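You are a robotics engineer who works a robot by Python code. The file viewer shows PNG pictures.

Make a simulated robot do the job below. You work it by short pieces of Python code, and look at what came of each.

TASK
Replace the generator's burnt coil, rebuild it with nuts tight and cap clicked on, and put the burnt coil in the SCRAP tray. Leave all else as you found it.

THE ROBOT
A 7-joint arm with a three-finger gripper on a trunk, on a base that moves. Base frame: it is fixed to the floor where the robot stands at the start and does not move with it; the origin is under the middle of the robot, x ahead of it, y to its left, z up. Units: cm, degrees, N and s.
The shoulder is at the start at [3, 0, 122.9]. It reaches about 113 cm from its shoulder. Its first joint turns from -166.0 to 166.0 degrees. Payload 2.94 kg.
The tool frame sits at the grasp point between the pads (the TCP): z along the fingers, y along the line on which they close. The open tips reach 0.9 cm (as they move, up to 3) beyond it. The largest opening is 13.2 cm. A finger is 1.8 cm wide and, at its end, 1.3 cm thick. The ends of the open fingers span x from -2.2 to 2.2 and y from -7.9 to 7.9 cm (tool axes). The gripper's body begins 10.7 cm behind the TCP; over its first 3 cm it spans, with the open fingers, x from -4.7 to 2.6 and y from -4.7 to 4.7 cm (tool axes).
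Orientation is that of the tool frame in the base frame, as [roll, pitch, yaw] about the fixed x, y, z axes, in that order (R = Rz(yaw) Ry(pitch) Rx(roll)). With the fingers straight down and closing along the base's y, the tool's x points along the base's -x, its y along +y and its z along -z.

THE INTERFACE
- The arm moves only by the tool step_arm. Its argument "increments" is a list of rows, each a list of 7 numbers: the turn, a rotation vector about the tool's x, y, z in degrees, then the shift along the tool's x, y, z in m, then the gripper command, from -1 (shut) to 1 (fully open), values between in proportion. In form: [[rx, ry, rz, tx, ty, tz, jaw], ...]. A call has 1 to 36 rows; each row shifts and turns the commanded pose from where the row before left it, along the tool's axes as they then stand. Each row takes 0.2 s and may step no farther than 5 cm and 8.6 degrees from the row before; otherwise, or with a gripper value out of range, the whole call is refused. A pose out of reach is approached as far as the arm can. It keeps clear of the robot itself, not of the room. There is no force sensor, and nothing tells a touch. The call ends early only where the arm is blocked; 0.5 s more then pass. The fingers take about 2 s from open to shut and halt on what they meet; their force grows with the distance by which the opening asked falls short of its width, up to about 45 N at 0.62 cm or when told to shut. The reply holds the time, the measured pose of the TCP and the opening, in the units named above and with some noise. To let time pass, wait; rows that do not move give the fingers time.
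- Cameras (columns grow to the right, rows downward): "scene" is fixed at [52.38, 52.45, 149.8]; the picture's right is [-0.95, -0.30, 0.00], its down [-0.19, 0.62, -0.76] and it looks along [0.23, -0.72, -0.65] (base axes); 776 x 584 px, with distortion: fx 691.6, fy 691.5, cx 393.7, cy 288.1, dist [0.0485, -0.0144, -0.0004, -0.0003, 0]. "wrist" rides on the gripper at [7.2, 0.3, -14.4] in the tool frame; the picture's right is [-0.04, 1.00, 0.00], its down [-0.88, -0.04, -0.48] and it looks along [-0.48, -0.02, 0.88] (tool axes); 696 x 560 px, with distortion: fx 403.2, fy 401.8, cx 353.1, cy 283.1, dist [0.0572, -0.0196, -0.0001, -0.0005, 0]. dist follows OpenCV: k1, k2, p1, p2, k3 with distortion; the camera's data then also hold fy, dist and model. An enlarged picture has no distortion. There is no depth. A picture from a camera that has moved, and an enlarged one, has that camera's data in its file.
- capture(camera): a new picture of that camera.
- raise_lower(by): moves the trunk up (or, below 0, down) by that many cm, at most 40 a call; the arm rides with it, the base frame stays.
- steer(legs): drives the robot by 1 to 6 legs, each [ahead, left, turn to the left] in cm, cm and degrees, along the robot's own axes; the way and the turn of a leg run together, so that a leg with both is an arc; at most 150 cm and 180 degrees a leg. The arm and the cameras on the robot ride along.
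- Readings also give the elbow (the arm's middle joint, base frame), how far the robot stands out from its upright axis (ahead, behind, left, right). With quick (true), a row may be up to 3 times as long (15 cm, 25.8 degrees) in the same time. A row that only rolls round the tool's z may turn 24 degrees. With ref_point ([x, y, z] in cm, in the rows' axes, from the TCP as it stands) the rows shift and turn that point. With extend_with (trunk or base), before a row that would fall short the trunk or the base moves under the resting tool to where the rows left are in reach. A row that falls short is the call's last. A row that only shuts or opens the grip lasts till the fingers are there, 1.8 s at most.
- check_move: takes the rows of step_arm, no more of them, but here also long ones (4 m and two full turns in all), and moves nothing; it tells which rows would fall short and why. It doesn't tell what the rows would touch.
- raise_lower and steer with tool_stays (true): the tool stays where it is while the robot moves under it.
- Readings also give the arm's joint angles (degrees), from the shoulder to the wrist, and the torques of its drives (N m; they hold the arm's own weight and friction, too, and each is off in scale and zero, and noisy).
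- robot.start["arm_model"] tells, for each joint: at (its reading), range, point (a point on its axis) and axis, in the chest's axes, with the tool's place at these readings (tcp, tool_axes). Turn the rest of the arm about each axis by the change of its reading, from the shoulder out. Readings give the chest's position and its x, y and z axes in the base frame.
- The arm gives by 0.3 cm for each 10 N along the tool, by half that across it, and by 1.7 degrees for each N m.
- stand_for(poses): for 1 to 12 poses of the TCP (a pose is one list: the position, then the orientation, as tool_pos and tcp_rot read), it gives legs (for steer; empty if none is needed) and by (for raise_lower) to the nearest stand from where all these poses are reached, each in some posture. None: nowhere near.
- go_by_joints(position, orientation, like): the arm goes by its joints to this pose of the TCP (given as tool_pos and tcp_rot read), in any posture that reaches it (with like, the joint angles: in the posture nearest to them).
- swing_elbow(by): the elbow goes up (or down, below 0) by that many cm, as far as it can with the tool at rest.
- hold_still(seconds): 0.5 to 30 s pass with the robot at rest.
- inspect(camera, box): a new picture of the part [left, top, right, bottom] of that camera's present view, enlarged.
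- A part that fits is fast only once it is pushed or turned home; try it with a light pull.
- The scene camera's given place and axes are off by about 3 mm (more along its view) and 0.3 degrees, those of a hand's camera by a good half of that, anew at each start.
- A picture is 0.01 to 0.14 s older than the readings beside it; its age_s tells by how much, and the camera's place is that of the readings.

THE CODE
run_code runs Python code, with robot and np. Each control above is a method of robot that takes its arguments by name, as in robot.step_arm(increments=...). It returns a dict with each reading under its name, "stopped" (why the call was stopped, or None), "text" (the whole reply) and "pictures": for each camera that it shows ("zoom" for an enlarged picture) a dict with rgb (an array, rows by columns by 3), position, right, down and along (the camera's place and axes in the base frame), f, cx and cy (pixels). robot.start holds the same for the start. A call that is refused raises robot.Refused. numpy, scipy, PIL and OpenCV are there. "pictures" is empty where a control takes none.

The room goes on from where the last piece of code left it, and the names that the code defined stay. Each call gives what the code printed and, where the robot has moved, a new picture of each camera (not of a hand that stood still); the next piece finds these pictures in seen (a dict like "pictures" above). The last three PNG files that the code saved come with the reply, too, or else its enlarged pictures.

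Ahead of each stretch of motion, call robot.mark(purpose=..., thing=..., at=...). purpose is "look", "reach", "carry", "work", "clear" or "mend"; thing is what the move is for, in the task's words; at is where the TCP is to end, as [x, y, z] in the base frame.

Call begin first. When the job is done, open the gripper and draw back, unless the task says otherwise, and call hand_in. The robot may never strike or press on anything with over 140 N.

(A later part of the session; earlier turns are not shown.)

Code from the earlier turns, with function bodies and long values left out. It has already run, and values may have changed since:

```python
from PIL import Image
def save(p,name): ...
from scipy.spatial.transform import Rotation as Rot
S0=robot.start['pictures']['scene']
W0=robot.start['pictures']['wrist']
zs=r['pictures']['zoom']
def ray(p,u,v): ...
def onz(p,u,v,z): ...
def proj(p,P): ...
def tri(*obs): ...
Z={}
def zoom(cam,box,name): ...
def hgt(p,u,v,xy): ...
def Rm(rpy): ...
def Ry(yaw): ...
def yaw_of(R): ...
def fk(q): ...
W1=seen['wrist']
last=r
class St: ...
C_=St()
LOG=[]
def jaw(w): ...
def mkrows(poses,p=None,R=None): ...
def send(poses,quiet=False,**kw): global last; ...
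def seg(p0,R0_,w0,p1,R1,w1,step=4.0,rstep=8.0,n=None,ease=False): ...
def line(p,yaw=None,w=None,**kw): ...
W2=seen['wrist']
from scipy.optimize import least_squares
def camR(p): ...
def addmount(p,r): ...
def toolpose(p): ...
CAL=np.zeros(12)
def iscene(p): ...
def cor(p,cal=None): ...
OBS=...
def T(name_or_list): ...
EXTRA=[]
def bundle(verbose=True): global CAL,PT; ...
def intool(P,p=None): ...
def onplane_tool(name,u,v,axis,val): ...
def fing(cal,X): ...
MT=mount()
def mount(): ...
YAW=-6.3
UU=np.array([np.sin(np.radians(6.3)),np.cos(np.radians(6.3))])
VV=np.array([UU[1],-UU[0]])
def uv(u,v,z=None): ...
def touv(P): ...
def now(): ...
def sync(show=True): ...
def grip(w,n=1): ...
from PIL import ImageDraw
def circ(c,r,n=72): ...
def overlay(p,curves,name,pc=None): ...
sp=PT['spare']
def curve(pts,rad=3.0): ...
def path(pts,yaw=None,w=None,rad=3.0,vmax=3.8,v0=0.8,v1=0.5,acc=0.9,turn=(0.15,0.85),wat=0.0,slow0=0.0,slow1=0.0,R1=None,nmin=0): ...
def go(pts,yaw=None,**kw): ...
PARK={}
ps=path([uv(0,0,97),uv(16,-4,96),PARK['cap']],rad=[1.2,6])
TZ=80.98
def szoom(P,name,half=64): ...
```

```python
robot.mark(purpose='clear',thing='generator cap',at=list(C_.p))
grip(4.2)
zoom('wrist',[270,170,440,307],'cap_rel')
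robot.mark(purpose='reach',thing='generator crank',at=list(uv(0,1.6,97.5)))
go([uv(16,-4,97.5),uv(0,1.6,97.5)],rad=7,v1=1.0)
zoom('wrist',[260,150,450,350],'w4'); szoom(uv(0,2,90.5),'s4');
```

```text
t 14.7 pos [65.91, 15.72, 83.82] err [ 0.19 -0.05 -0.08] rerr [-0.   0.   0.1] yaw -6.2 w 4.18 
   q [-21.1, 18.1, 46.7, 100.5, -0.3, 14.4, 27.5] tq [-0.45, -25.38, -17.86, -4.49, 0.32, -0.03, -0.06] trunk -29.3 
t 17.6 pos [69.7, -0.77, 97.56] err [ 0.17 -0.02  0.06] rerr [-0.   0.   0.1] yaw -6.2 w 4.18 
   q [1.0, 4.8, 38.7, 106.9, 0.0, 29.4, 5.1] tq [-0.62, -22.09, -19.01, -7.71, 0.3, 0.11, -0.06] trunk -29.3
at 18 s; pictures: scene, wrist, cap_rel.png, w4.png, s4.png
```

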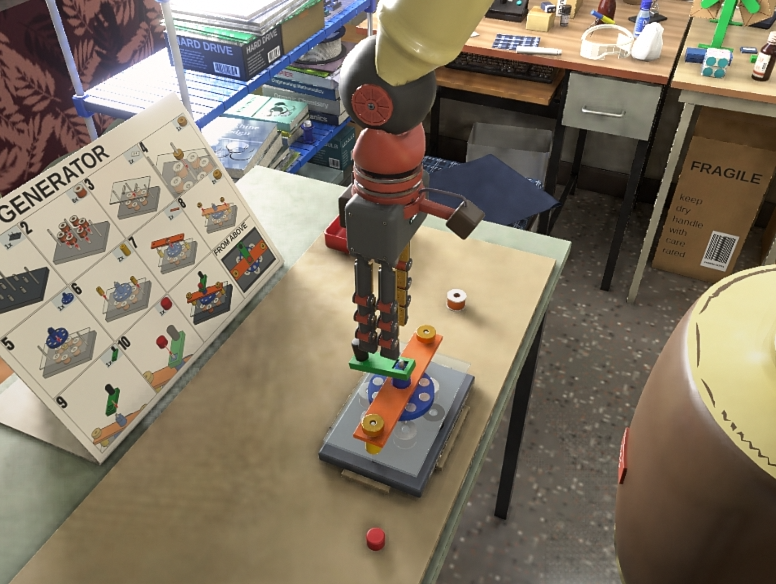

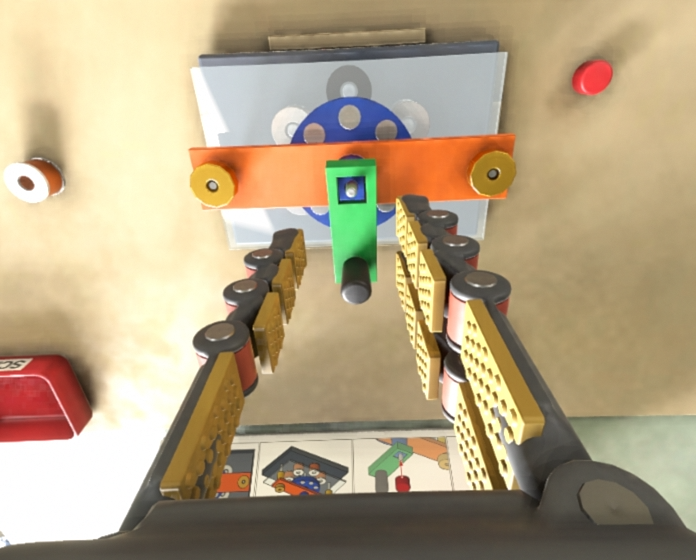

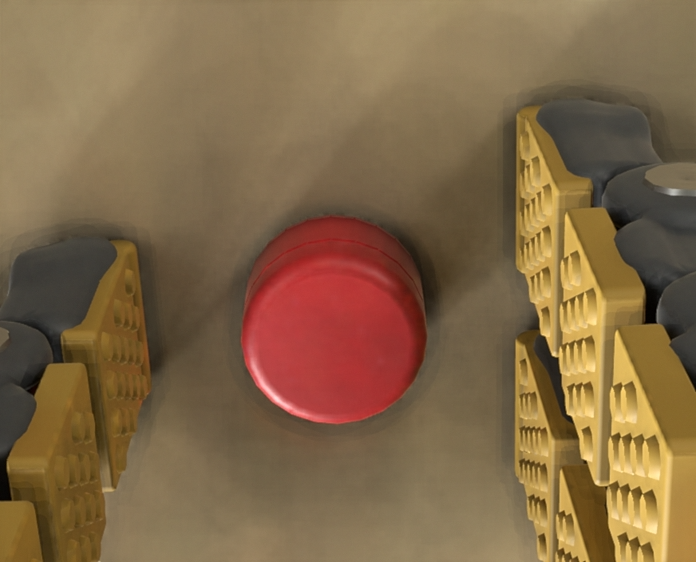

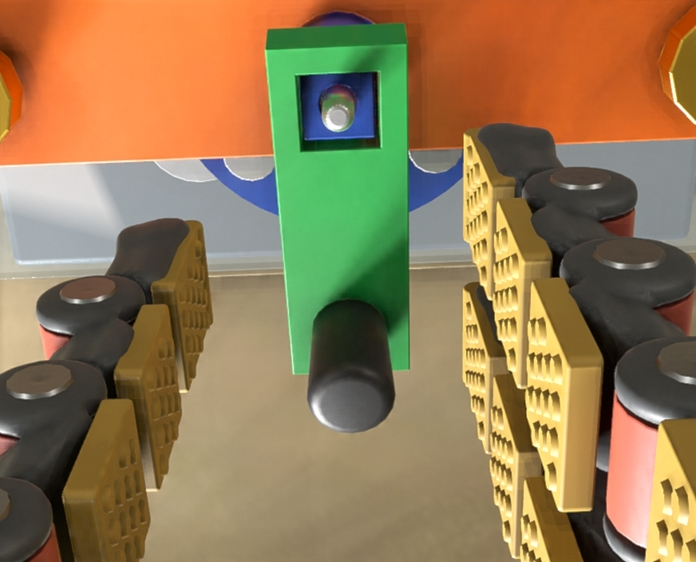

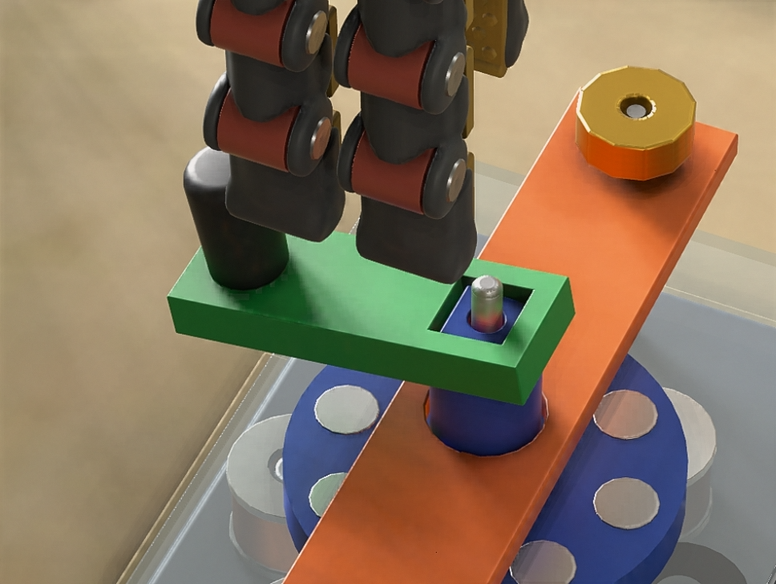

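```python
ST={}
def key(p): return tuple(np.round(p['position'],2))
def regstate(p,rd,cmd=None):
    k=key(p)
    if k in ST: return
    t,R=toolpose(p); ts=[t,np.array(rd['tool_pos'])]; Rs=[R,Rm(rd['tcp_rot'])]
    if cmd is not None: ts+= [cmd[0]]*2; Rs+=[cmd[1]]*2
    ST[k]=dict(t=np.mean(ts,0),R=Rot.from_matrix(Rs).mean().as_matrix(),d=np.zeros(6))
OFF=np.array([0.11,-0.03,0]); C_.p=C_.p+OFF; C_.R=Ry(-6.2); C_.yaw=-6.2
regstate(W0,robot.start); regstate(W1,dict(tool_pos=[60.3,-36.64,102.02],tcp_rot=[180.0,-0.2,179.9])); regstate(W2,LOG[0][2])
regstate(Z['w3a'],LOG[1][2],(LOG[1][0]+OFF,Ry(-6.2))); regstate(Z['cap_grip'],LOG[2][2],(LOG[2][0]+OFF,Ry(-6.2))); regstate(Z['cap_rel'],LOG[5][2],(LOG[5][0]+OFF,Ry(-6.2))); regstate(Z['w4'],last,(C_.p,C_.R))
def zoom(cam,box,name):
    r=robot.inspect(camera=cam,box=[int(round(b)) for b in box]); p=r['pictures']['zoom']; Z[name]=p; save(p,name+'.png')
    if cam=='wrist': regstate(p,last,(C_.p.copy(),C_.R.copy()))
    return p
def tpose(p,d=None):
    s=ST[key(p)]; d=s['d'] if d is None else d
    return s['t']+d[:3], Rot.from_rotvec(np.radians(d[3:])).as_matrix()@s['R']
def cor(p,cal=None,d=None):
    cal=CAL if cal is None else cal
    if iscene(p): c=cal[:6]; R=camR(p); pos=p['position']
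    else:
        c=cal[6:]; t,Rt=tpose(p,d); R=Rt@MT[1]; pos=t+Rt@MT[0]
    q=dict(p); q['position']=pos+R@c[:3]; R2=R@Rot.from_rotvec(np.radians(c[3:])).as_matrix()
    q['right'],q['down'],q['along']=R2.T; return q
def tray_(p,u,v,cal=None):
    cal=CAL if cal is None else cal; c=cal[6:]; q=dict(p); q['position']=MT[0]+MT[1]@c[:3]
    q['right'],q['down'],q['along']=(MT[1]@Rot.from_rotvec(np.radians(c[3:])).as_matrix()).T
    return ray(q,u,v)
def tz(name,u,v,z,cal=None):
    o,d=tray_(Z[name],u,v,cal); return o+d*(z-o[2])/d[2]
def intool(P,p): t,R=tpose(p); return R.T@(np.array(P)-t)
def fing(cal,X,D):
    t,R=tpose(W2,D[key(W2)]); zt=(R.T@(X['tipS']-t))[2]
    a=np.array([tz(n,u,v,zt,cal) for n,u,v in [('fb',379,101),('fb',405,355),('w2f',488,93),('w2f',488,225),('w2f',486,285),('w2f',486,402)]]); fing.a=a
    j=R.T@(X['j4']-t); js=R.T@(X['j4s']-t)
    return [a[:,0].mean()/0.04,(a[:2,1].mean()+a[2:,1].mean())/2/0.03,(j[1]+js[1])/2/0.03]
EXTRA[:]=[fing]
def bundle(verbose=True):
    global CAL,PT
    names=list(OBS); X0=np.array([T(n)[0] for n in names])
    keys=sorted({key(Z[im]) for n in names for im,_,_ in OBS[n] if not iscene(Z[im])}); nk=len(keys)
    sig=np.array([.3,.3,.5,.3,.3,.3,.17,.17,.25,.17,.17,.17]); sd=np.array([.06,.06,.07,.06,.06,.06])
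    byim={}
    for i,n in enumerate(names):
        for im,u,v in OBS[n]: byim.setdefault(im,[]).append((i,u,v))
    byim={k:np.array(v) for k,v in byim.items()}
    def res(x):
        cal=x[:12]; Dv=x[12:12+6*nk].reshape(-1,6); D=dict(zip(keys,Dv)); X=x[12+6*nk:].reshape(-1,3); out=[cal/sig,(Dv/sd).ravel()]
        for im,a in byim.items():
            p=cor(Z[im],cal,None if iscene(Z[im]) else D[key(Z[im])]); P=X[a[:,0].astype(int)]
            d=np.linalg.norm(P-p['position'],axis=1); s=np.hypot(1.2,0.01*p['f']/d)
            out.append(((np.atleast_2d(proj(p,P))-a[:,1:])/s[:,None]).ravel())
        for f in EXTRA: out.append(np.atleast_1d(f(cal,dict(zip(names,X)),D)))
        return np.concatenate(out)
    s=least_squares(res,np.r_[CAL,np.ravel([ST[k]['d'] for k in keys]),X0.ravel()],loss='soft_l1',f_scale=2); CAL=s.x[:12]
    for k,d in zip(keys,s.x[12:12+6*nk].reshape(-1,6)): ST[k]['d']=d
    PT=dict(zip(names,s.x[12+6*nk:].reshape(-1,3)))
    print('CAL',CAL,'cost',s.cost); print('sd',np.sqrt(np.diag(np.linalg.inv(s.jac.T@s.jac))[:12]))
    for k in keys: print('  state',ST[k]['t'],ST[k]['d'])
    if verbose:
        for n in (names if verbose is True else verbose): print(n,PT[n],'uv',touv(PT[n]),T(n)[1])
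Z['W4']=seen['wrist']
for n,o in dict(nutA=('w3l',228,419),br1=('w3l',77,179),br4=('w3l',173,548),nutB=('w3r',421,373),br2=('w3r',556,118),br3=('w3r',492,500),burnt=('w3t',343,217),m1=('w3t',346,355),m2=('w3t',174,436),m3=('w3t',525,419),cr1=('w3a',216,200),cr2=('w3a',448,195)).items(): OBS[n].append(o)
OBS.update(k1=[('s4',571,279),('w4',265,50)],k2=[('s4',518,368),('w4',407,43)],k3=[('s4',167,297),('w4',410,370)],axtip=[('s4',486,284),('w4',337,117)],h1=[('s4',533,290),('w4',295,75)],h2=[('s4',504,344),('w4',380,71)],h3=[('s4',428,329),('w4',382,148)])
zoom('wrist',[175,125,295,221],'w4l'); zoom('wrist',[420,115,540,211],'w4r'); zoom('wrist',[290,140,410,236],'w4c')
```

```text
at 18 s; pictures: w4l.png, w4r.png, w4c.png
```

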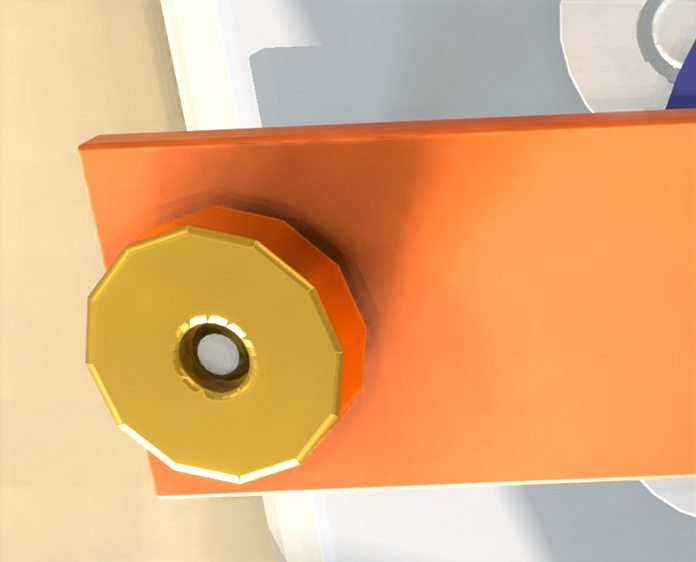

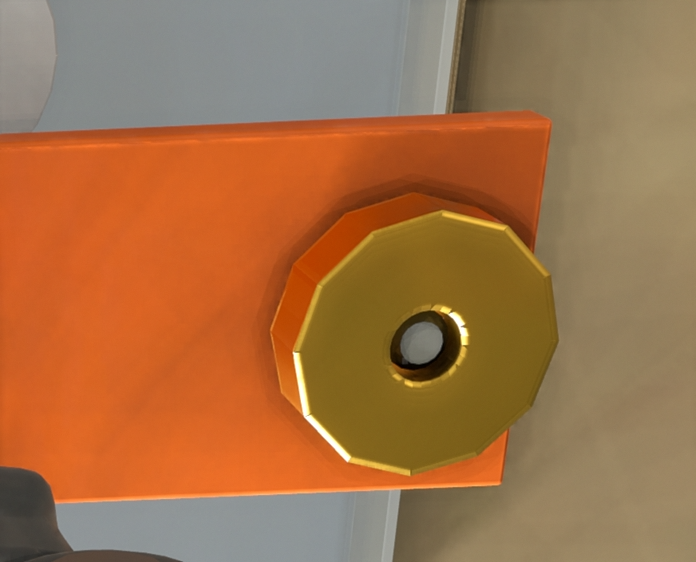

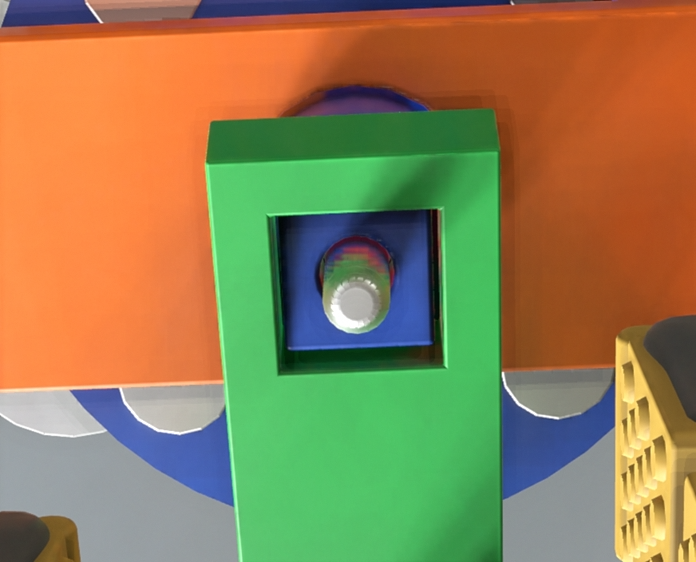

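```python
for n,o in dict(nutA=('w4l',215,357),br1=('w4l',80,147),br4=('w4l',157,497),nutB=('w4r',428,346),br2=('w4r',551,122),br3=('w4r',500,486),k1=('w4c',206,165),k2=('w4c',500,152),axtip=('w4c',356,304),h1=('w4c',267,214),h2=('w4c',444,208),h3=('w4c',446,368)).items(): OBS[n].append(o)
OBS['sq3']=[('w4c',432,343),('s4',441,332)]
OBS.pop('sq3')
bundle()
d=PT['k3']-PT['k2']; print('len',np.linalg.norm(d),'tilt',np.degrees(np.arcsin(d[2]/np.linalg.norm(d))),'yaw',np.degrees(np.arctan2(d[1],d[0])),'width',np.linalg.norm(PT['k2']-PT['k1']))
print(fing.a, C_.p, tpose(Z['w4'])[0])
```

```text
CAL [ 0.09  0.03 -0.03  0.3  -0.05 -0.12  0.01 -0.08 -0.1   0.06  0.04  0.11] cost 29.25648029743205
sd [0.17 0.22 0.39 0.14 0.12 0.12 0.05 0.1  0.19 0.13 0.14 0.09]
  state [ 38.5  -36.67 101.93] [-0.    0.02  0.01  0.01 -0.    0.02]
  state [ 60.25 -36.73 102.01] [ 0.02 -0.02 -0.01 -0.01 -0.01 -0.01]
  state [68.   -0.63 93.81] [ 0.03  0.   -0.02  0.01 -0.02 -0.02]
  state [ 67.85  -0.61 101.16] [ 0.04  0.03 -0.    0.01  0.02 -0.02]
  state [69.64 -0.8  97.53] [-0.1  -0.03  0.03 -0.01  0.01  0.03]
nutA [67.1  -8.31 89.41] uv [-7.78  0.01 89.41] [0.01 0.01 0.   0.  ]
nutB [68.8   7.24 89.48] uv [ 7.86  0.   89.48] [0.03 0.01 0.01 0.01]
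br1 [65.18 -9.44 88.16] uv [-9.12 -1.77 88.16] [0.01 0.02 0.01 0.01]
br2 [67.22  8.8  88.1 ] uv [ 9.24 -1.75 88.1 ] [0.01 0.02 0.01 0.01]
br3 [70.76  8.42 88.08] uv [ 9.25  1.82 88.08] [0.01 0.   0.01 0.02]
br4 [68.73 -9.89 88.04] uv [-9.17  1.8  88.04] [0.01 0.01 0.01 0.01]
cr1 [66.63 -1.67 90.89] uv [-1.23 -1.18 90.89] [0.03 0.01 0.02]
cr2 [66.94  0.86 90.96] uv [ 1.32 -1.15 90.96] [0.04 0.02 0.02]
cr3 [74.31  0.05 90.37] uv [ 1.33  6.27 90.37] [0.01 0.01]
burnt [63.73 -0.05 84.48] uv [ 0.06 -4.24 84.48] [0.03 0.01 0.02]
spare [ 66.39 -23.49  83.  ] uv [-22.95   0.98  83.  ] [0.01 0.   0.   0.  ]
m1 [64.99 -0.21 86.76] uv [ 0.04 -2.98 86.76] [0.   0.02 0.02]
m2 [65.59 -2.41 86.78] uv [-2.09 -2.13 86.78] [0.03 0.03 0.  ]
m3 [66.04  1.82 86.77] uv [ 2.17 -2.15 86.77] [0.03 0.03 0.01]
matc [ 53.68 -39.11  80.97] uv [-39.87  -9.95  80.97] [0.11 0.15 0.06]
pl1 [61.21 -8.99 84.97] uv [-9.11 -5.77 84.97] [0.02 0.02]
pl2 [63.21  9.26 84.92] uv [ 9.26 -5.78 84.92] [0.01 0.01]
cap [67.97 -0.55 92.23] uv [ 0.03  0.03 92.23] [0.01 0.01]
tipS [66.7  -2.7  98.48] uv [-2.24 -1.   98.48] [0.03 0.03]
j4 [ 66.05   3.21 101.27] uv [  3.56  -2.3  101.27] [0.01 0.01]
j3 [ 66.03   3.24 103.95] uv [  3.59  -2.31 103.95] [0.02 0.02]
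j4s [ 66.43  -3.97 101.26] uv [ -3.54  -1.13 101.26] [0.01 0.01]
k1 [66.69 -1.7  91.06] uv [-1.26 -1.12 91.06] [0.04 0.02 0.02]
k2 [66.96  0.87 91.14] uv [ 1.33 -1.14 91.14] [0.02 0.   0.02]
k3 [74.3   0.08 89.91] uv [ 1.35  6.25 89.91] [0. 0.]
axtip [67.98 -0.56 91.63] uv [ 0.02  0.04 91.63] [0.02 0.02 0.01]
h1 [67.23 -1.25 91.01] uv [-0.74 -0.63 91.01] [0.02 0.   0.02]
h2 [67.39  0.32 91.08] uv [ 0.83 -0.65 91.08] [0.01 0.01 0.01]
h3 [68.93  0.15 90.8 ] uv [ 0.82  0.9  90.8 ] [0.01 0.01 0.01]
len 7.492041203143892 tilt -9.439139124514266 yaw -6.204789976061715 width 2.592087709375455
[[ 0.89 -2.25  2.68]
 [-0.95 -2.27  2.68]
 [ 2.2   2.26  2.68]
 [ 0.44  2.28  2.68]
 [-0.41  2.26  2.68]
 [-2.2   2.28  2.68]] [69.64 -0.78 97.5 ] [69.53 -0.83 97.56]
at 18 s; pictures: none, as the robot has not moved
```

```python
for k in ('k1','k2','k3','h1','h2','h3','cr1','cr2','cr3'): pass
AX=np.array([67.96,-0.545]); TIP=2.68
U3=np.r_[UU,0]; V3=np.r_[VV,0]
C_.p=C_.p+[-0.05,-0.02,0]
Rt=Rot.from_rotvec(np.radians(9.4)*U3).as_matrix()@Ry(YAW)
print('tool z',Rt[:,2]@V3,Rt[2,2])
tgt=uv(0.04,2.015,92.51)
robot.mark(purpose='reach',thing='generator crank',at=list(tgt))
send(seg(C_.p,C_.R,C_.w,tgt,Rt,4.0,n=5,ease=True))
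zoom('wrist',[260,130,450,350],'a'); szoom(uv(0,2,90.5),'b');
```

```text
tool z -0.16332596224162227 -0.9865721616069694
t 18.9 pos [70.04, -0.69, 92.6] err [0.07 0.04 0.09] rerr [0.02 0.2  0.1 ] yaw -6.2 w 3.94 
   q [1.3, 15.7, 38.3, 98.9, 1.4, 36.3, 3.5] tq [0.16, -27.0, -18.44, -6.41, 0.46, 0.41, -0.11] trunk -29.3
at 19 s; pictures: scene, wrist, a.png, b.png
```

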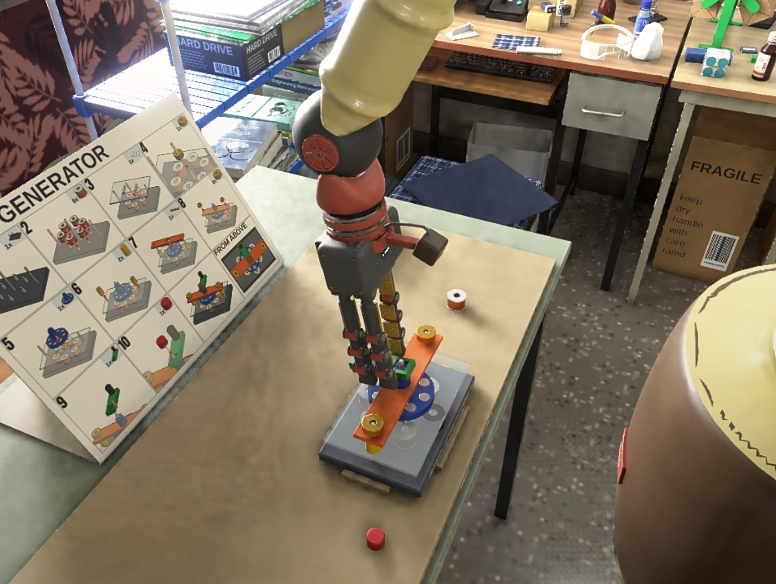

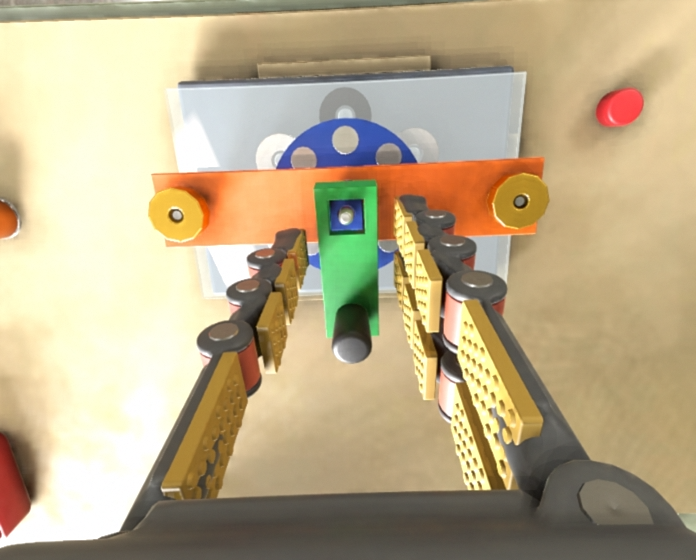

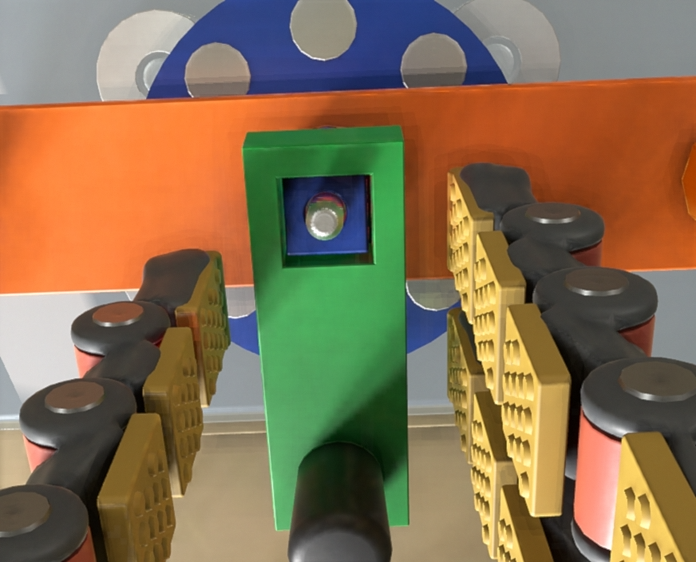

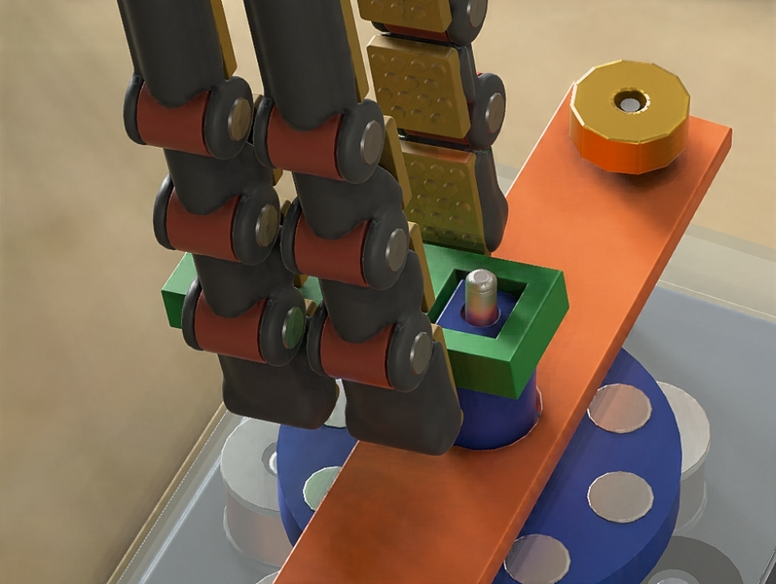

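```python
P=np.array([tz('a',u,v,1.88) for u,v in [(244,148),(404,141),(277,530),(409,525),(277,177),(372,174),(375,264),(282,268)]]); print(P)
dy=P[:4,1].mean(); print(dy)
p1=C_.p+C_.R@[0,dy,0]
send([(p1,C_.R,3.4)]+[(p1,C_.R,2.15)]*2)
zoom('wrist',[260,130,450,350],'crank_grip')
robot.mark(purpose='carry',thing='generator crank',at=list(C_.p+[0,0,2.6]))
send(line(C_.p+[0,0,2.6],step=0.55,ease=True))
zoom('wrist',[260,130,450,350],'a'); szoom(uv(0,2,91),'b');
```

```text
[[ 2.94 -1.34  1.88]
 [ 2.93  1.22  1.88]
 [-4.57 -1.37  1.88]
 [-4.57  1.2   1.88]
 [ 2.44 -0.85  1.88]
 [ 2.42  0.7   1.88]
 [ 0.86  0.7   1.88]
 [ 0.86 -0.88  1.88]]
-0.07108748734115011
t 21.2 pos [69.99, -0.74, 92.65] err [0.03 0.06 0.14] rerr [-0.1   0.01  0.02] yaw -6.3 w 2.62 
   q [1.3, 15.6, 38.4, 99.0, 1.3, 36.2, 3.7] tq [0.12, -26.54, -19.04, -6.68, 0.39, 0.39, -0.08] trunk -29.3 
t 22.9 pos [70.02, -0.78, 95.19] err [0.06 0.02 0.08] rerr [-0.1   0.01  0.02] yaw -6.3 w 2.62 
   q [1.4, 13.2, 37.1, 100.1, 1.2, 38.8, 3.7] tq [-0.5, -25.14, -19.34, -7.0, 0.29, 0.47, -0.1] trunk -29.3
at 23 s; pictures: scene, wrist, crank_grip.png, a.png, b.png
```

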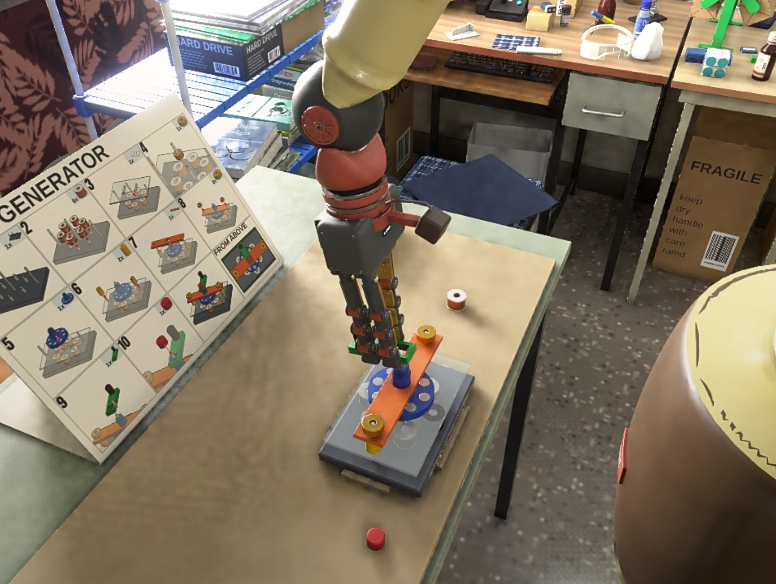

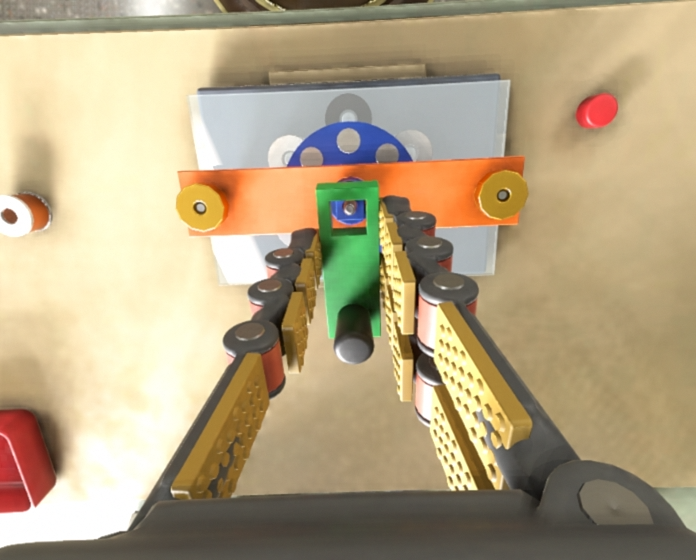

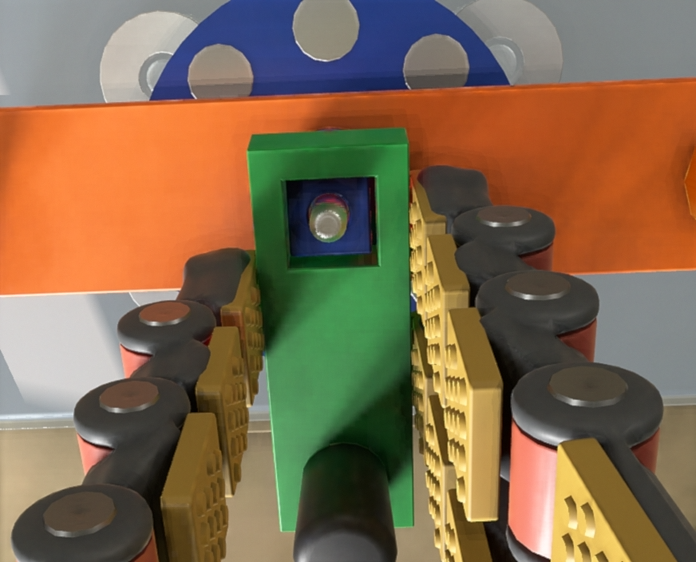

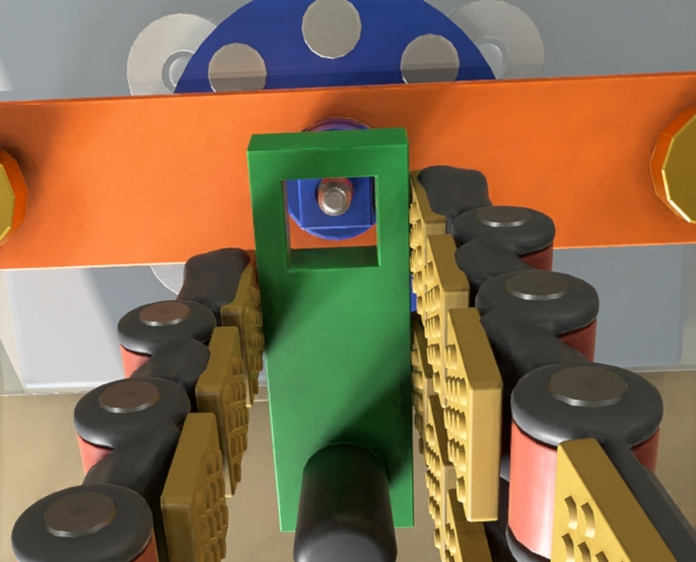

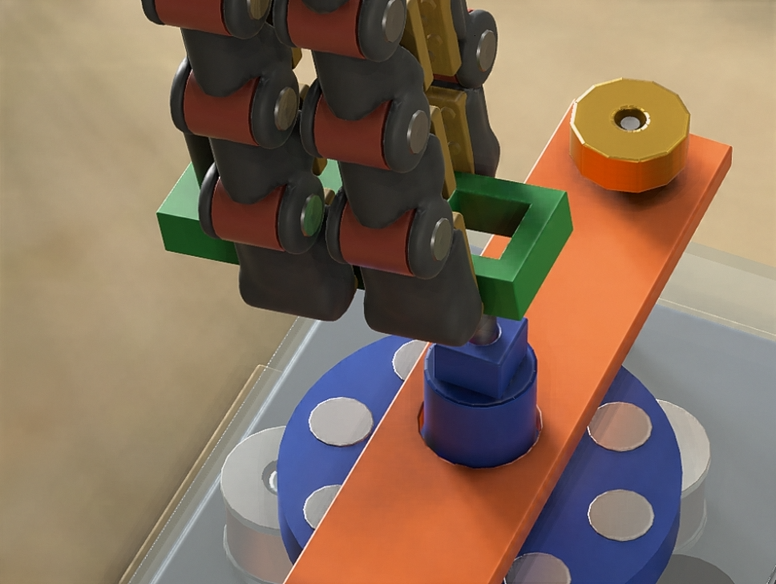

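```python
def retilt(ps,Ra,f0=0.0,f1=0.6):
    """blend an initial orientation Ra into the path's own"""
    D=Rot.from_matrix(Ra@Ry(C_.yaw).T).as_rotvec(); n=len(ps); out=[]
    for i,(p,R,w) in enumerate(ps):
        f=np.clip(((i+1)/n-f0)/(f1-f0),0,1); out.append((p,Rot.from_rotvec(D*(1-f)).as_matrix()@R,w))
    return out
C_.yaw=YAW
PARK['crank']=uv(23,3,TZ+2.88-0.04)
robot.mark(purpose='carry',thing='generator crank',at=list(PARK['crank']))
ps=retilt(path([C_.p+[0,0,1.2],uv(23,3,95.5),PARK['crank']],rad=[1.2,7]),C_.R)
send(ps)
zoom('wrist',[260,130,450,350],'a')
robot.mark(purpose='clear',thing='generator crank',at=list(C_.p))
grip(4.2)
zoom('wrist',[260,130,450,350],'crank_rel')
# nut flats
for nm,im,z,pts in (('A','w4l',89.36,[(188,227),(256,241),(312,287),(342,352),(338,417),(301,465),(239,483),(175,470),(119,426),(87,364),(88,297),(124,248)]),('B','w4r',89.43,[(443,210),(509,225),(550,275),(559,339),(531,406),(476,456),(411,475),(348,462),(303,416),(293,352),(318,284),(371,232)])):
    P=np.array([onz(cor(Z[im]),u,v,z) for u,v in pts]); c=P.mean(0); d=P-c; ang=np.degrees(np.arctan2(d[:,1],d[:,0]))
    print(nm,c,touv(c),'R',np.linalg.norm(d,axis=1).mean(),'corner angle mod 30',np.degrees(np.angle(np.exp(1j*np.radians(ang*12)).mean()))/12)
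```

```text
t 25.9 pos [73.55, 21.98, 83.95] err [ 0.08 -0.01  0.13] rerr [-0.1   0.01 -0.  ] yaw -6.3 w 2.62 
   q [-24.4, 27.4, 40.6, 88.5, -0.2, 23.3, 30.7] tq [0.45, -29.14, -18.99, -6.19, 0.31, 0.01, -0.11] trunk -29.3 
t 26.9 pos [73.55, 22.01, 83.96] err [0.08 0.02 0.14] rerr [-0.1   0.01 -0.  ] yaw -6.3 w 4.2 
   q [-24.5, 27.4, 40.6, 88.4, -0.1, 23.3, 30.7] tq [-0.54, -29.06, -19.02, -6.07, 0.51, -0.19, -0.13] trunk -29.3 
A [67.12 -8.33 89.36] [-7.83  0.02 89.36] R 1.2463334212227475 corner angle mod 30 -6.145435736768962
B [68.81  7.23 89.43] [ 7.82 -0.01 89.43] R 1.2517054370576537 corner angle mod 30 -6.267333043793797
at 27 s; pictures: scene, wrist, a.png, crank_rel.png
```

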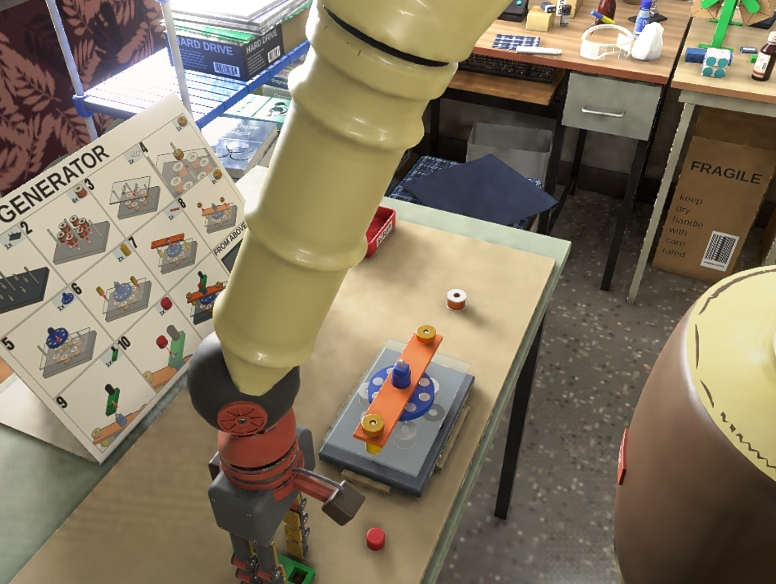

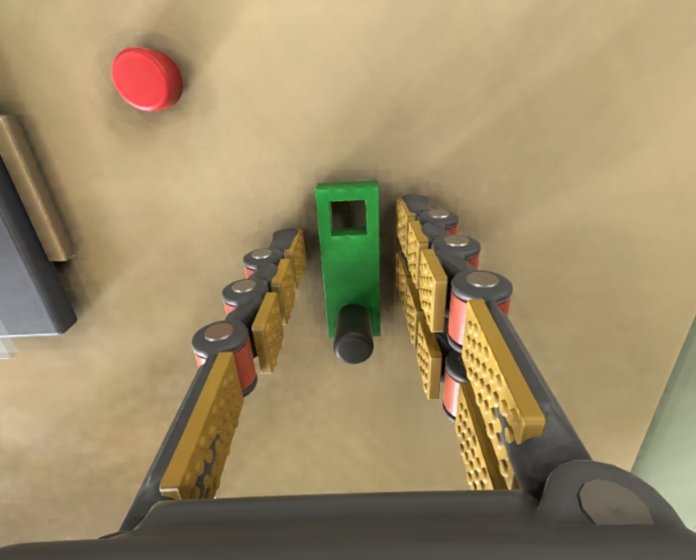

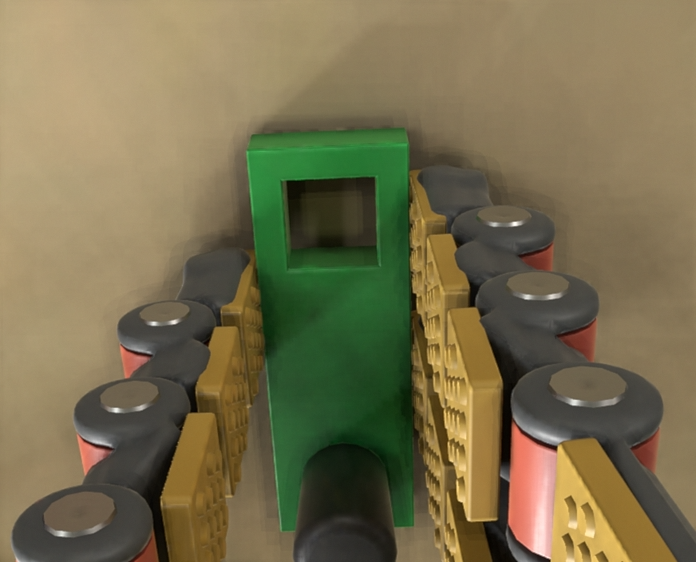

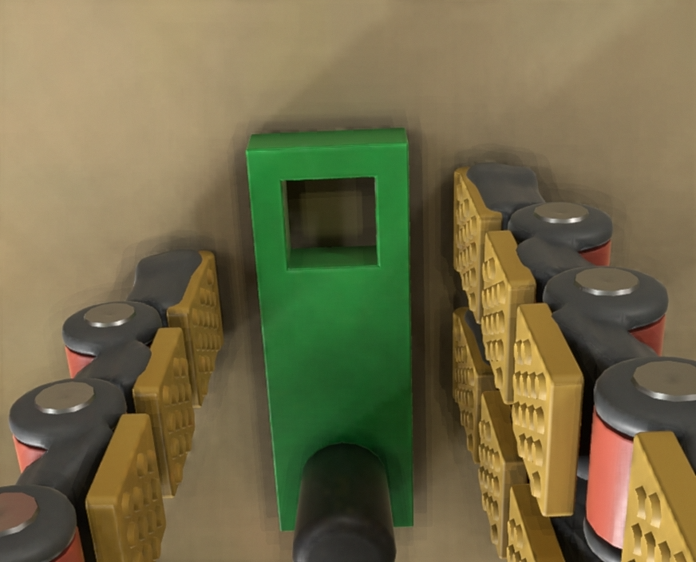

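```python
RB=np.array([68.81,7.23]); RA=np.array([67.11,-8.32])
robot.mark(purpose='reach',thing='left nut',at=[*RB,91.03])
ps=path([uv(23,3,96),[*RB,96.5],[*RB,93.5]],yaw=-141.2,w=4.0,rad=[6,3],turn=(0.14,0.95))
print(len(ps),robot.check_move(increments=mkrows(ps))['text'])
send(ps); C_.yaw=-141.2
zoom('wrist',[280,160,420,273],'w5'); szoom([*RB,90],'s5'); 
print(proj(cor(Z['w5']),PT['nutB']))
```

```text
21 every row is in reach
t 31.6 pos [68.97, 7.27, 93.46] err [ 0.16  0.04 -0.04] rerr [ 0.14 -0.02  0.1 ] yaw -141.1 w 4.0 
   q [-9.3, 8.1, 41.7, 105.3, 0.3, 24.6, 150.1] tq [-0.44, -23.77, -18.12, -6.37, 0.21, -0.11, -0.06] trunk -29.3 
[348.4  380.82]
at 32 s; pictures: scene, wrist, w5.png, s5.png
```

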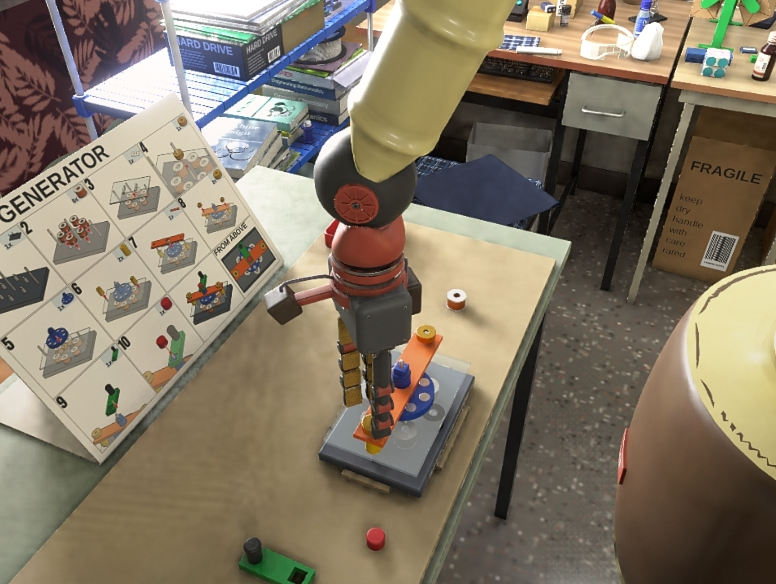

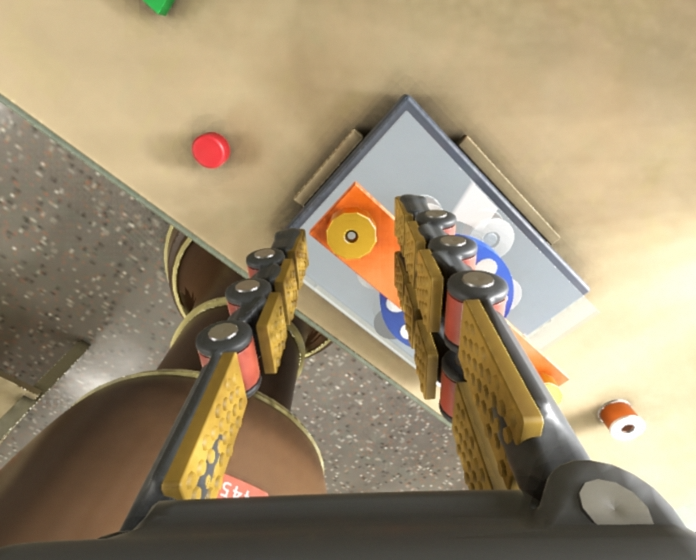

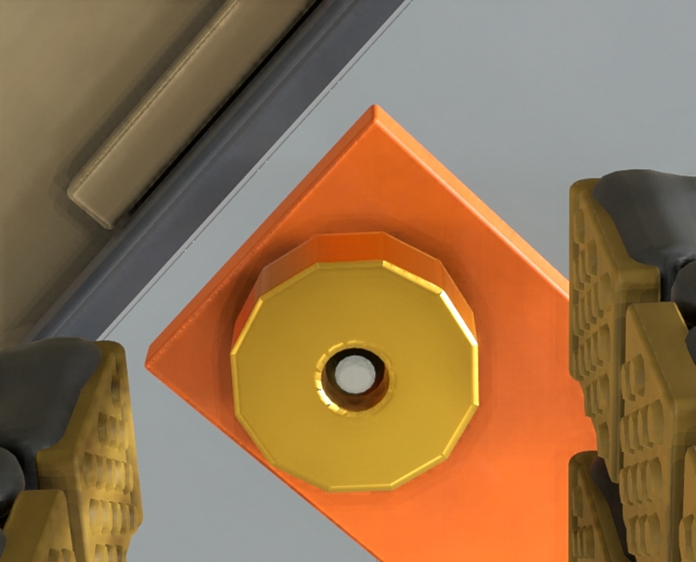

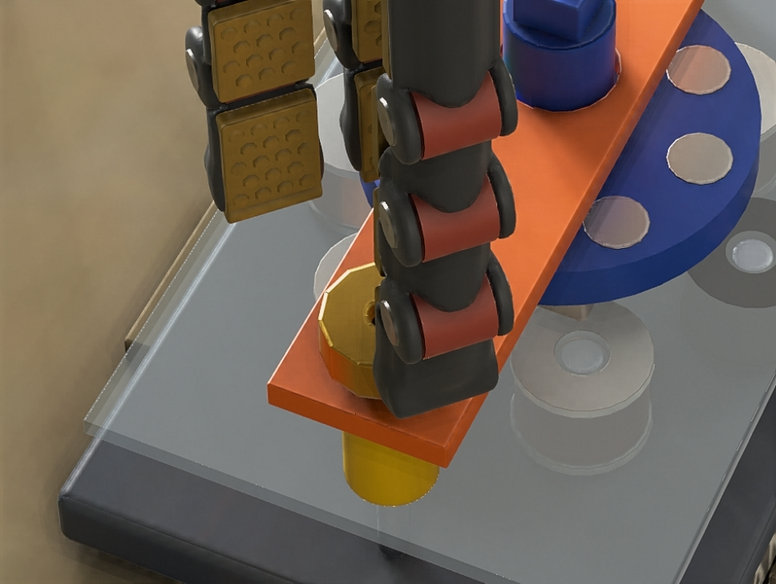

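```python
OBS['nutB'].append(('w5',356,378)); OBS['br3'].append(('w5',375,108)); OBS['br2'].append(('w5',146,366))
OBS['tipD']=[('s5',227,222),('w5',570,186)]
Z['W5']=seen['wrist']; OBS['spare'].append(('W5',627.5,428))
bundle(['nutA','nutB','axtip','tipD','br2','spare'])
print('tip',intool(PT['tipD'],Z['w5']),intool(PT['tipS'],W2),'nut in tool',intool(PT['nutB'],Z['w5']),tpose(Z['w5'])[0],C_.p)
```

```text
CAL [ 0.16 -0.02  0.12  0.29 -0.11 -0.07  0.   -0.08 -0.1  -0.01  0.04  0.12] cost 36.247266796812355
sd [0.16 0.21 0.31 0.13 0.11 0.11 0.04 0.1  0.19 0.11 0.1  0.08]
  state [ 38.5  -36.67 101.93] [-0.01  0.02  0.    0.    0.    0.02]
  state [ 60.25 -36.73 102.01] [ 0.02 -0.01 -0.01 -0.01 -0.01 -0.01]
  state [68.   -0.63 93.81] [ 0.04 -0.01 -0.01  0.01 -0.02 -0.02]
  state [ 67.85  -0.61 101.16] [ 0.04  0.02 -0.    0.01  0.02 -0.02]
  state [69.64 -0.8  97.53] [-0.1  -0.04  0.04 -0.01  0.01  0.02]
  state [68.87  7.25 93.43] [-0.01  0.02 -0.02 -0.01  0.01 -0.  ]
nutA [67.13 -8.31 89.47] uv [-7.81  0.02 89.47] [0.01 0.   0.   0.  ]
nutB [68.84  7.21 89.51] uv [ 7.81  0.02 89.51] [0.03 0.01 0.02 0.01 0.02]
axtip [68.   -0.57 91.69] uv [-0.03  0.04 91.69] [0.02 0.02 0.01]
tipD [71.84  7.11 90.9 ] uv [ 8.03  3.02 90.9 ] [0.04 0.04]
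br2 [67.24  8.76 88.19] uv [ 9.17 -1.74 88.19] [0.02 0.02 0.02 0.   0.01]
spare [ 66.44 -23.5   83.03] uv [-22.98   1.    83.03] [0.   0.   0.01 0.   0.01]
tip [2.22 2.   2.51] [ 0.91 -2.25  2.63] nut in tool [-0.06  0.04  3.9 ] [68.86  7.27 93.41] [68.81  7.23 93.5 ]
at 32 s; pictures: none, as the robot has not moved
```

```python
TIP=2.63; AX=(PT['nutA'][:2]+PT['nutB'][:2])/2; RB=PT['nutB'][:2].copy(); RA=PT['nutA'][:2].copy(); print(AX,RA,RB)
C_.p=np.array([68.86,7.27,93.44])
send(line([*RB,91.05],step=1.2,ease=True))
zoom('wrist',[280,170,420,283],'n0')
grip(1.5)
zoom('wrist',[280,170,420,283],'n1')
def roll(dyaw,dz=0.0,step=20):
    n=int(np.ceil(abs(dyaw)/step)); y0=C_.yaw; p0=C_.p.copy()
    return [(p0+[0,0,dz*i/n],Ry(y0+dyaw*i/n),C_.w) for i in range(1,n+1)]
def doroll(dyaw,dz=0.0,step=20):
    y=C_.yaw+dyaw; r=send(roll(dyaw,dz,step)); C_.yaw=y; return r
print(robot.check_move(increments=mkrows(roll(120,0.1,20)))['text'])
robot.mark(purpose='work',thing='left nut',at=list(C_.p))
doroll(120,0.08,8.5)
zoom('wrist',[280,170,420,283],'n2')
```

```text
[67.98 -0.55] [67.13 -8.31] [68.84  7.21]
t 32.6 pos [68.85, 7.12, 91.3] err [ 0.01 -0.09  0.25] rerr [ 0.14 -0.02  0.2 ] yaw -141.0 w 4.0 
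   q [-9.3, 10.4, 43.0, 104.2, 0.3, 22.1, 150.0] tq [-0.28, -24.5, -18.7, -6.26, 0.17, -0.13, -0.01] trunk -29.3 
t 34.2 pos [68.93, 7.26, 91.2] err [0.09 0.05 0.15] rerr [-0.05  0.22  0.2 ] yaw -141.0 w 2.3 
   q [-9.3, 10.5, 43.0, 104.1, 0.3, 22.2, 150.0] tq [0.61, -24.1, -19.52, -7.02, 0.24, -0.09, -0.13] trunk -29.3 
every row is in reach
t 37.6 pos [68.85, 7.14, 91.14] err [ 0.01 -0.07  0.01] rerr [-0.13 -0.06 -0.1 ] yaw -21.3 w 2.3 
   q [-9.4, 10.4, 43.0, 104.2, -0.3, 22.0, 30.7] tq [-1.77, -25.97, -20.13, -6.78, 0.56, -0.15, -0.1] trunk -29.3
at 38 s; pictures: scene, wrist, n0.png, n1.png, n2.png
```

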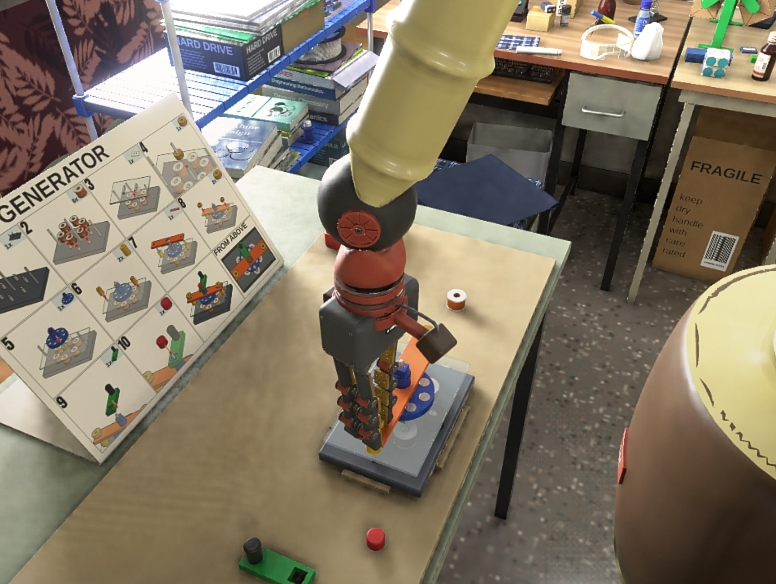

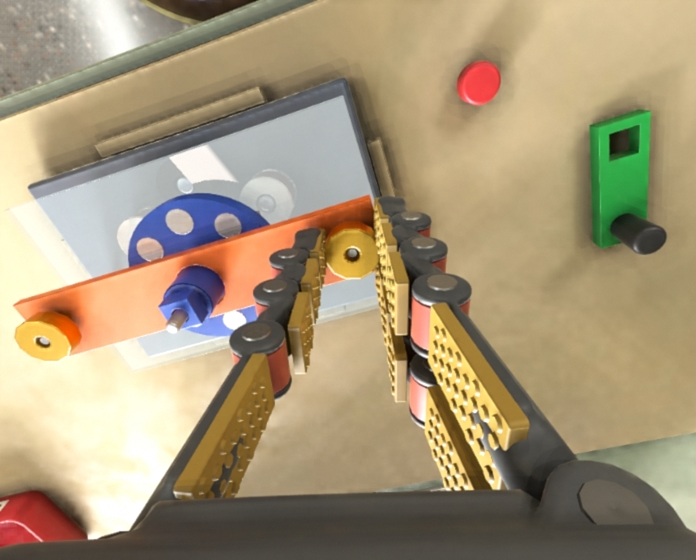

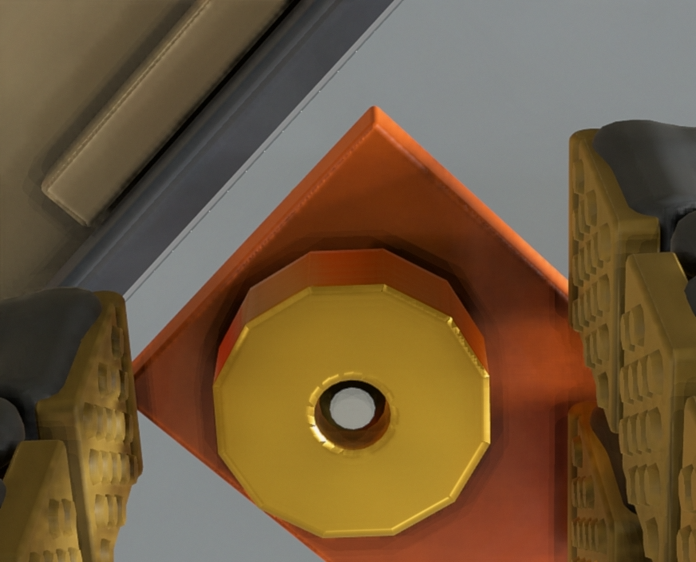

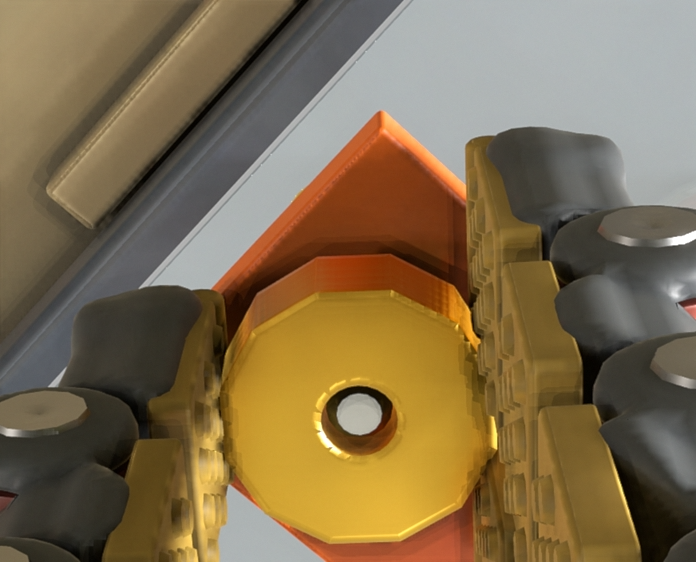

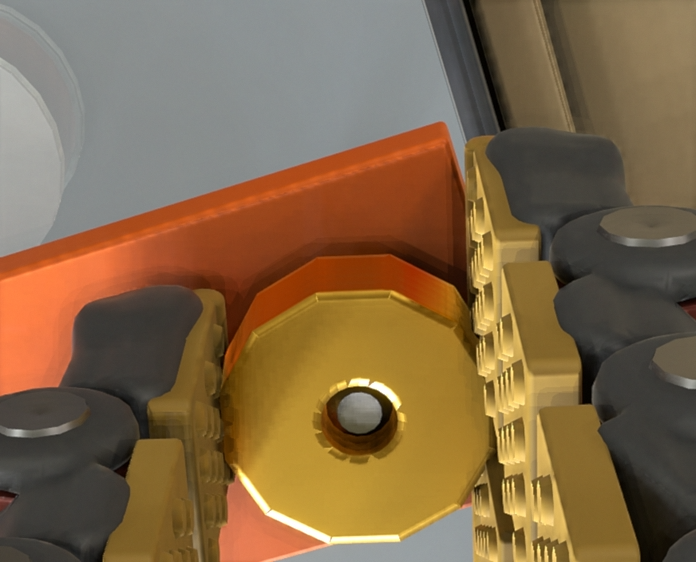

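```python
doroll(200,0.08,20)
zoom('wrist',[280,170,420,283],'n3'); szoom([*RB,89],'s6',40);
```

```text
t 39.9 pos [68.92, 7.23, 91.27] err [0.08 0.02 0.06] rerr [ 0.19 -0.3   0.1 ] yaw 178.9 w 2.3 
   q [-9.3, 10.2, 43.0, 104.6, 0.5, 21.7, -170.2] tq [0.85, -26.77, -20.12, -6.22, 0.08, 0.28, -0.12] trunk -29.3
at 40 s; pictures: scene, wrist, n3.png, s6.png
```

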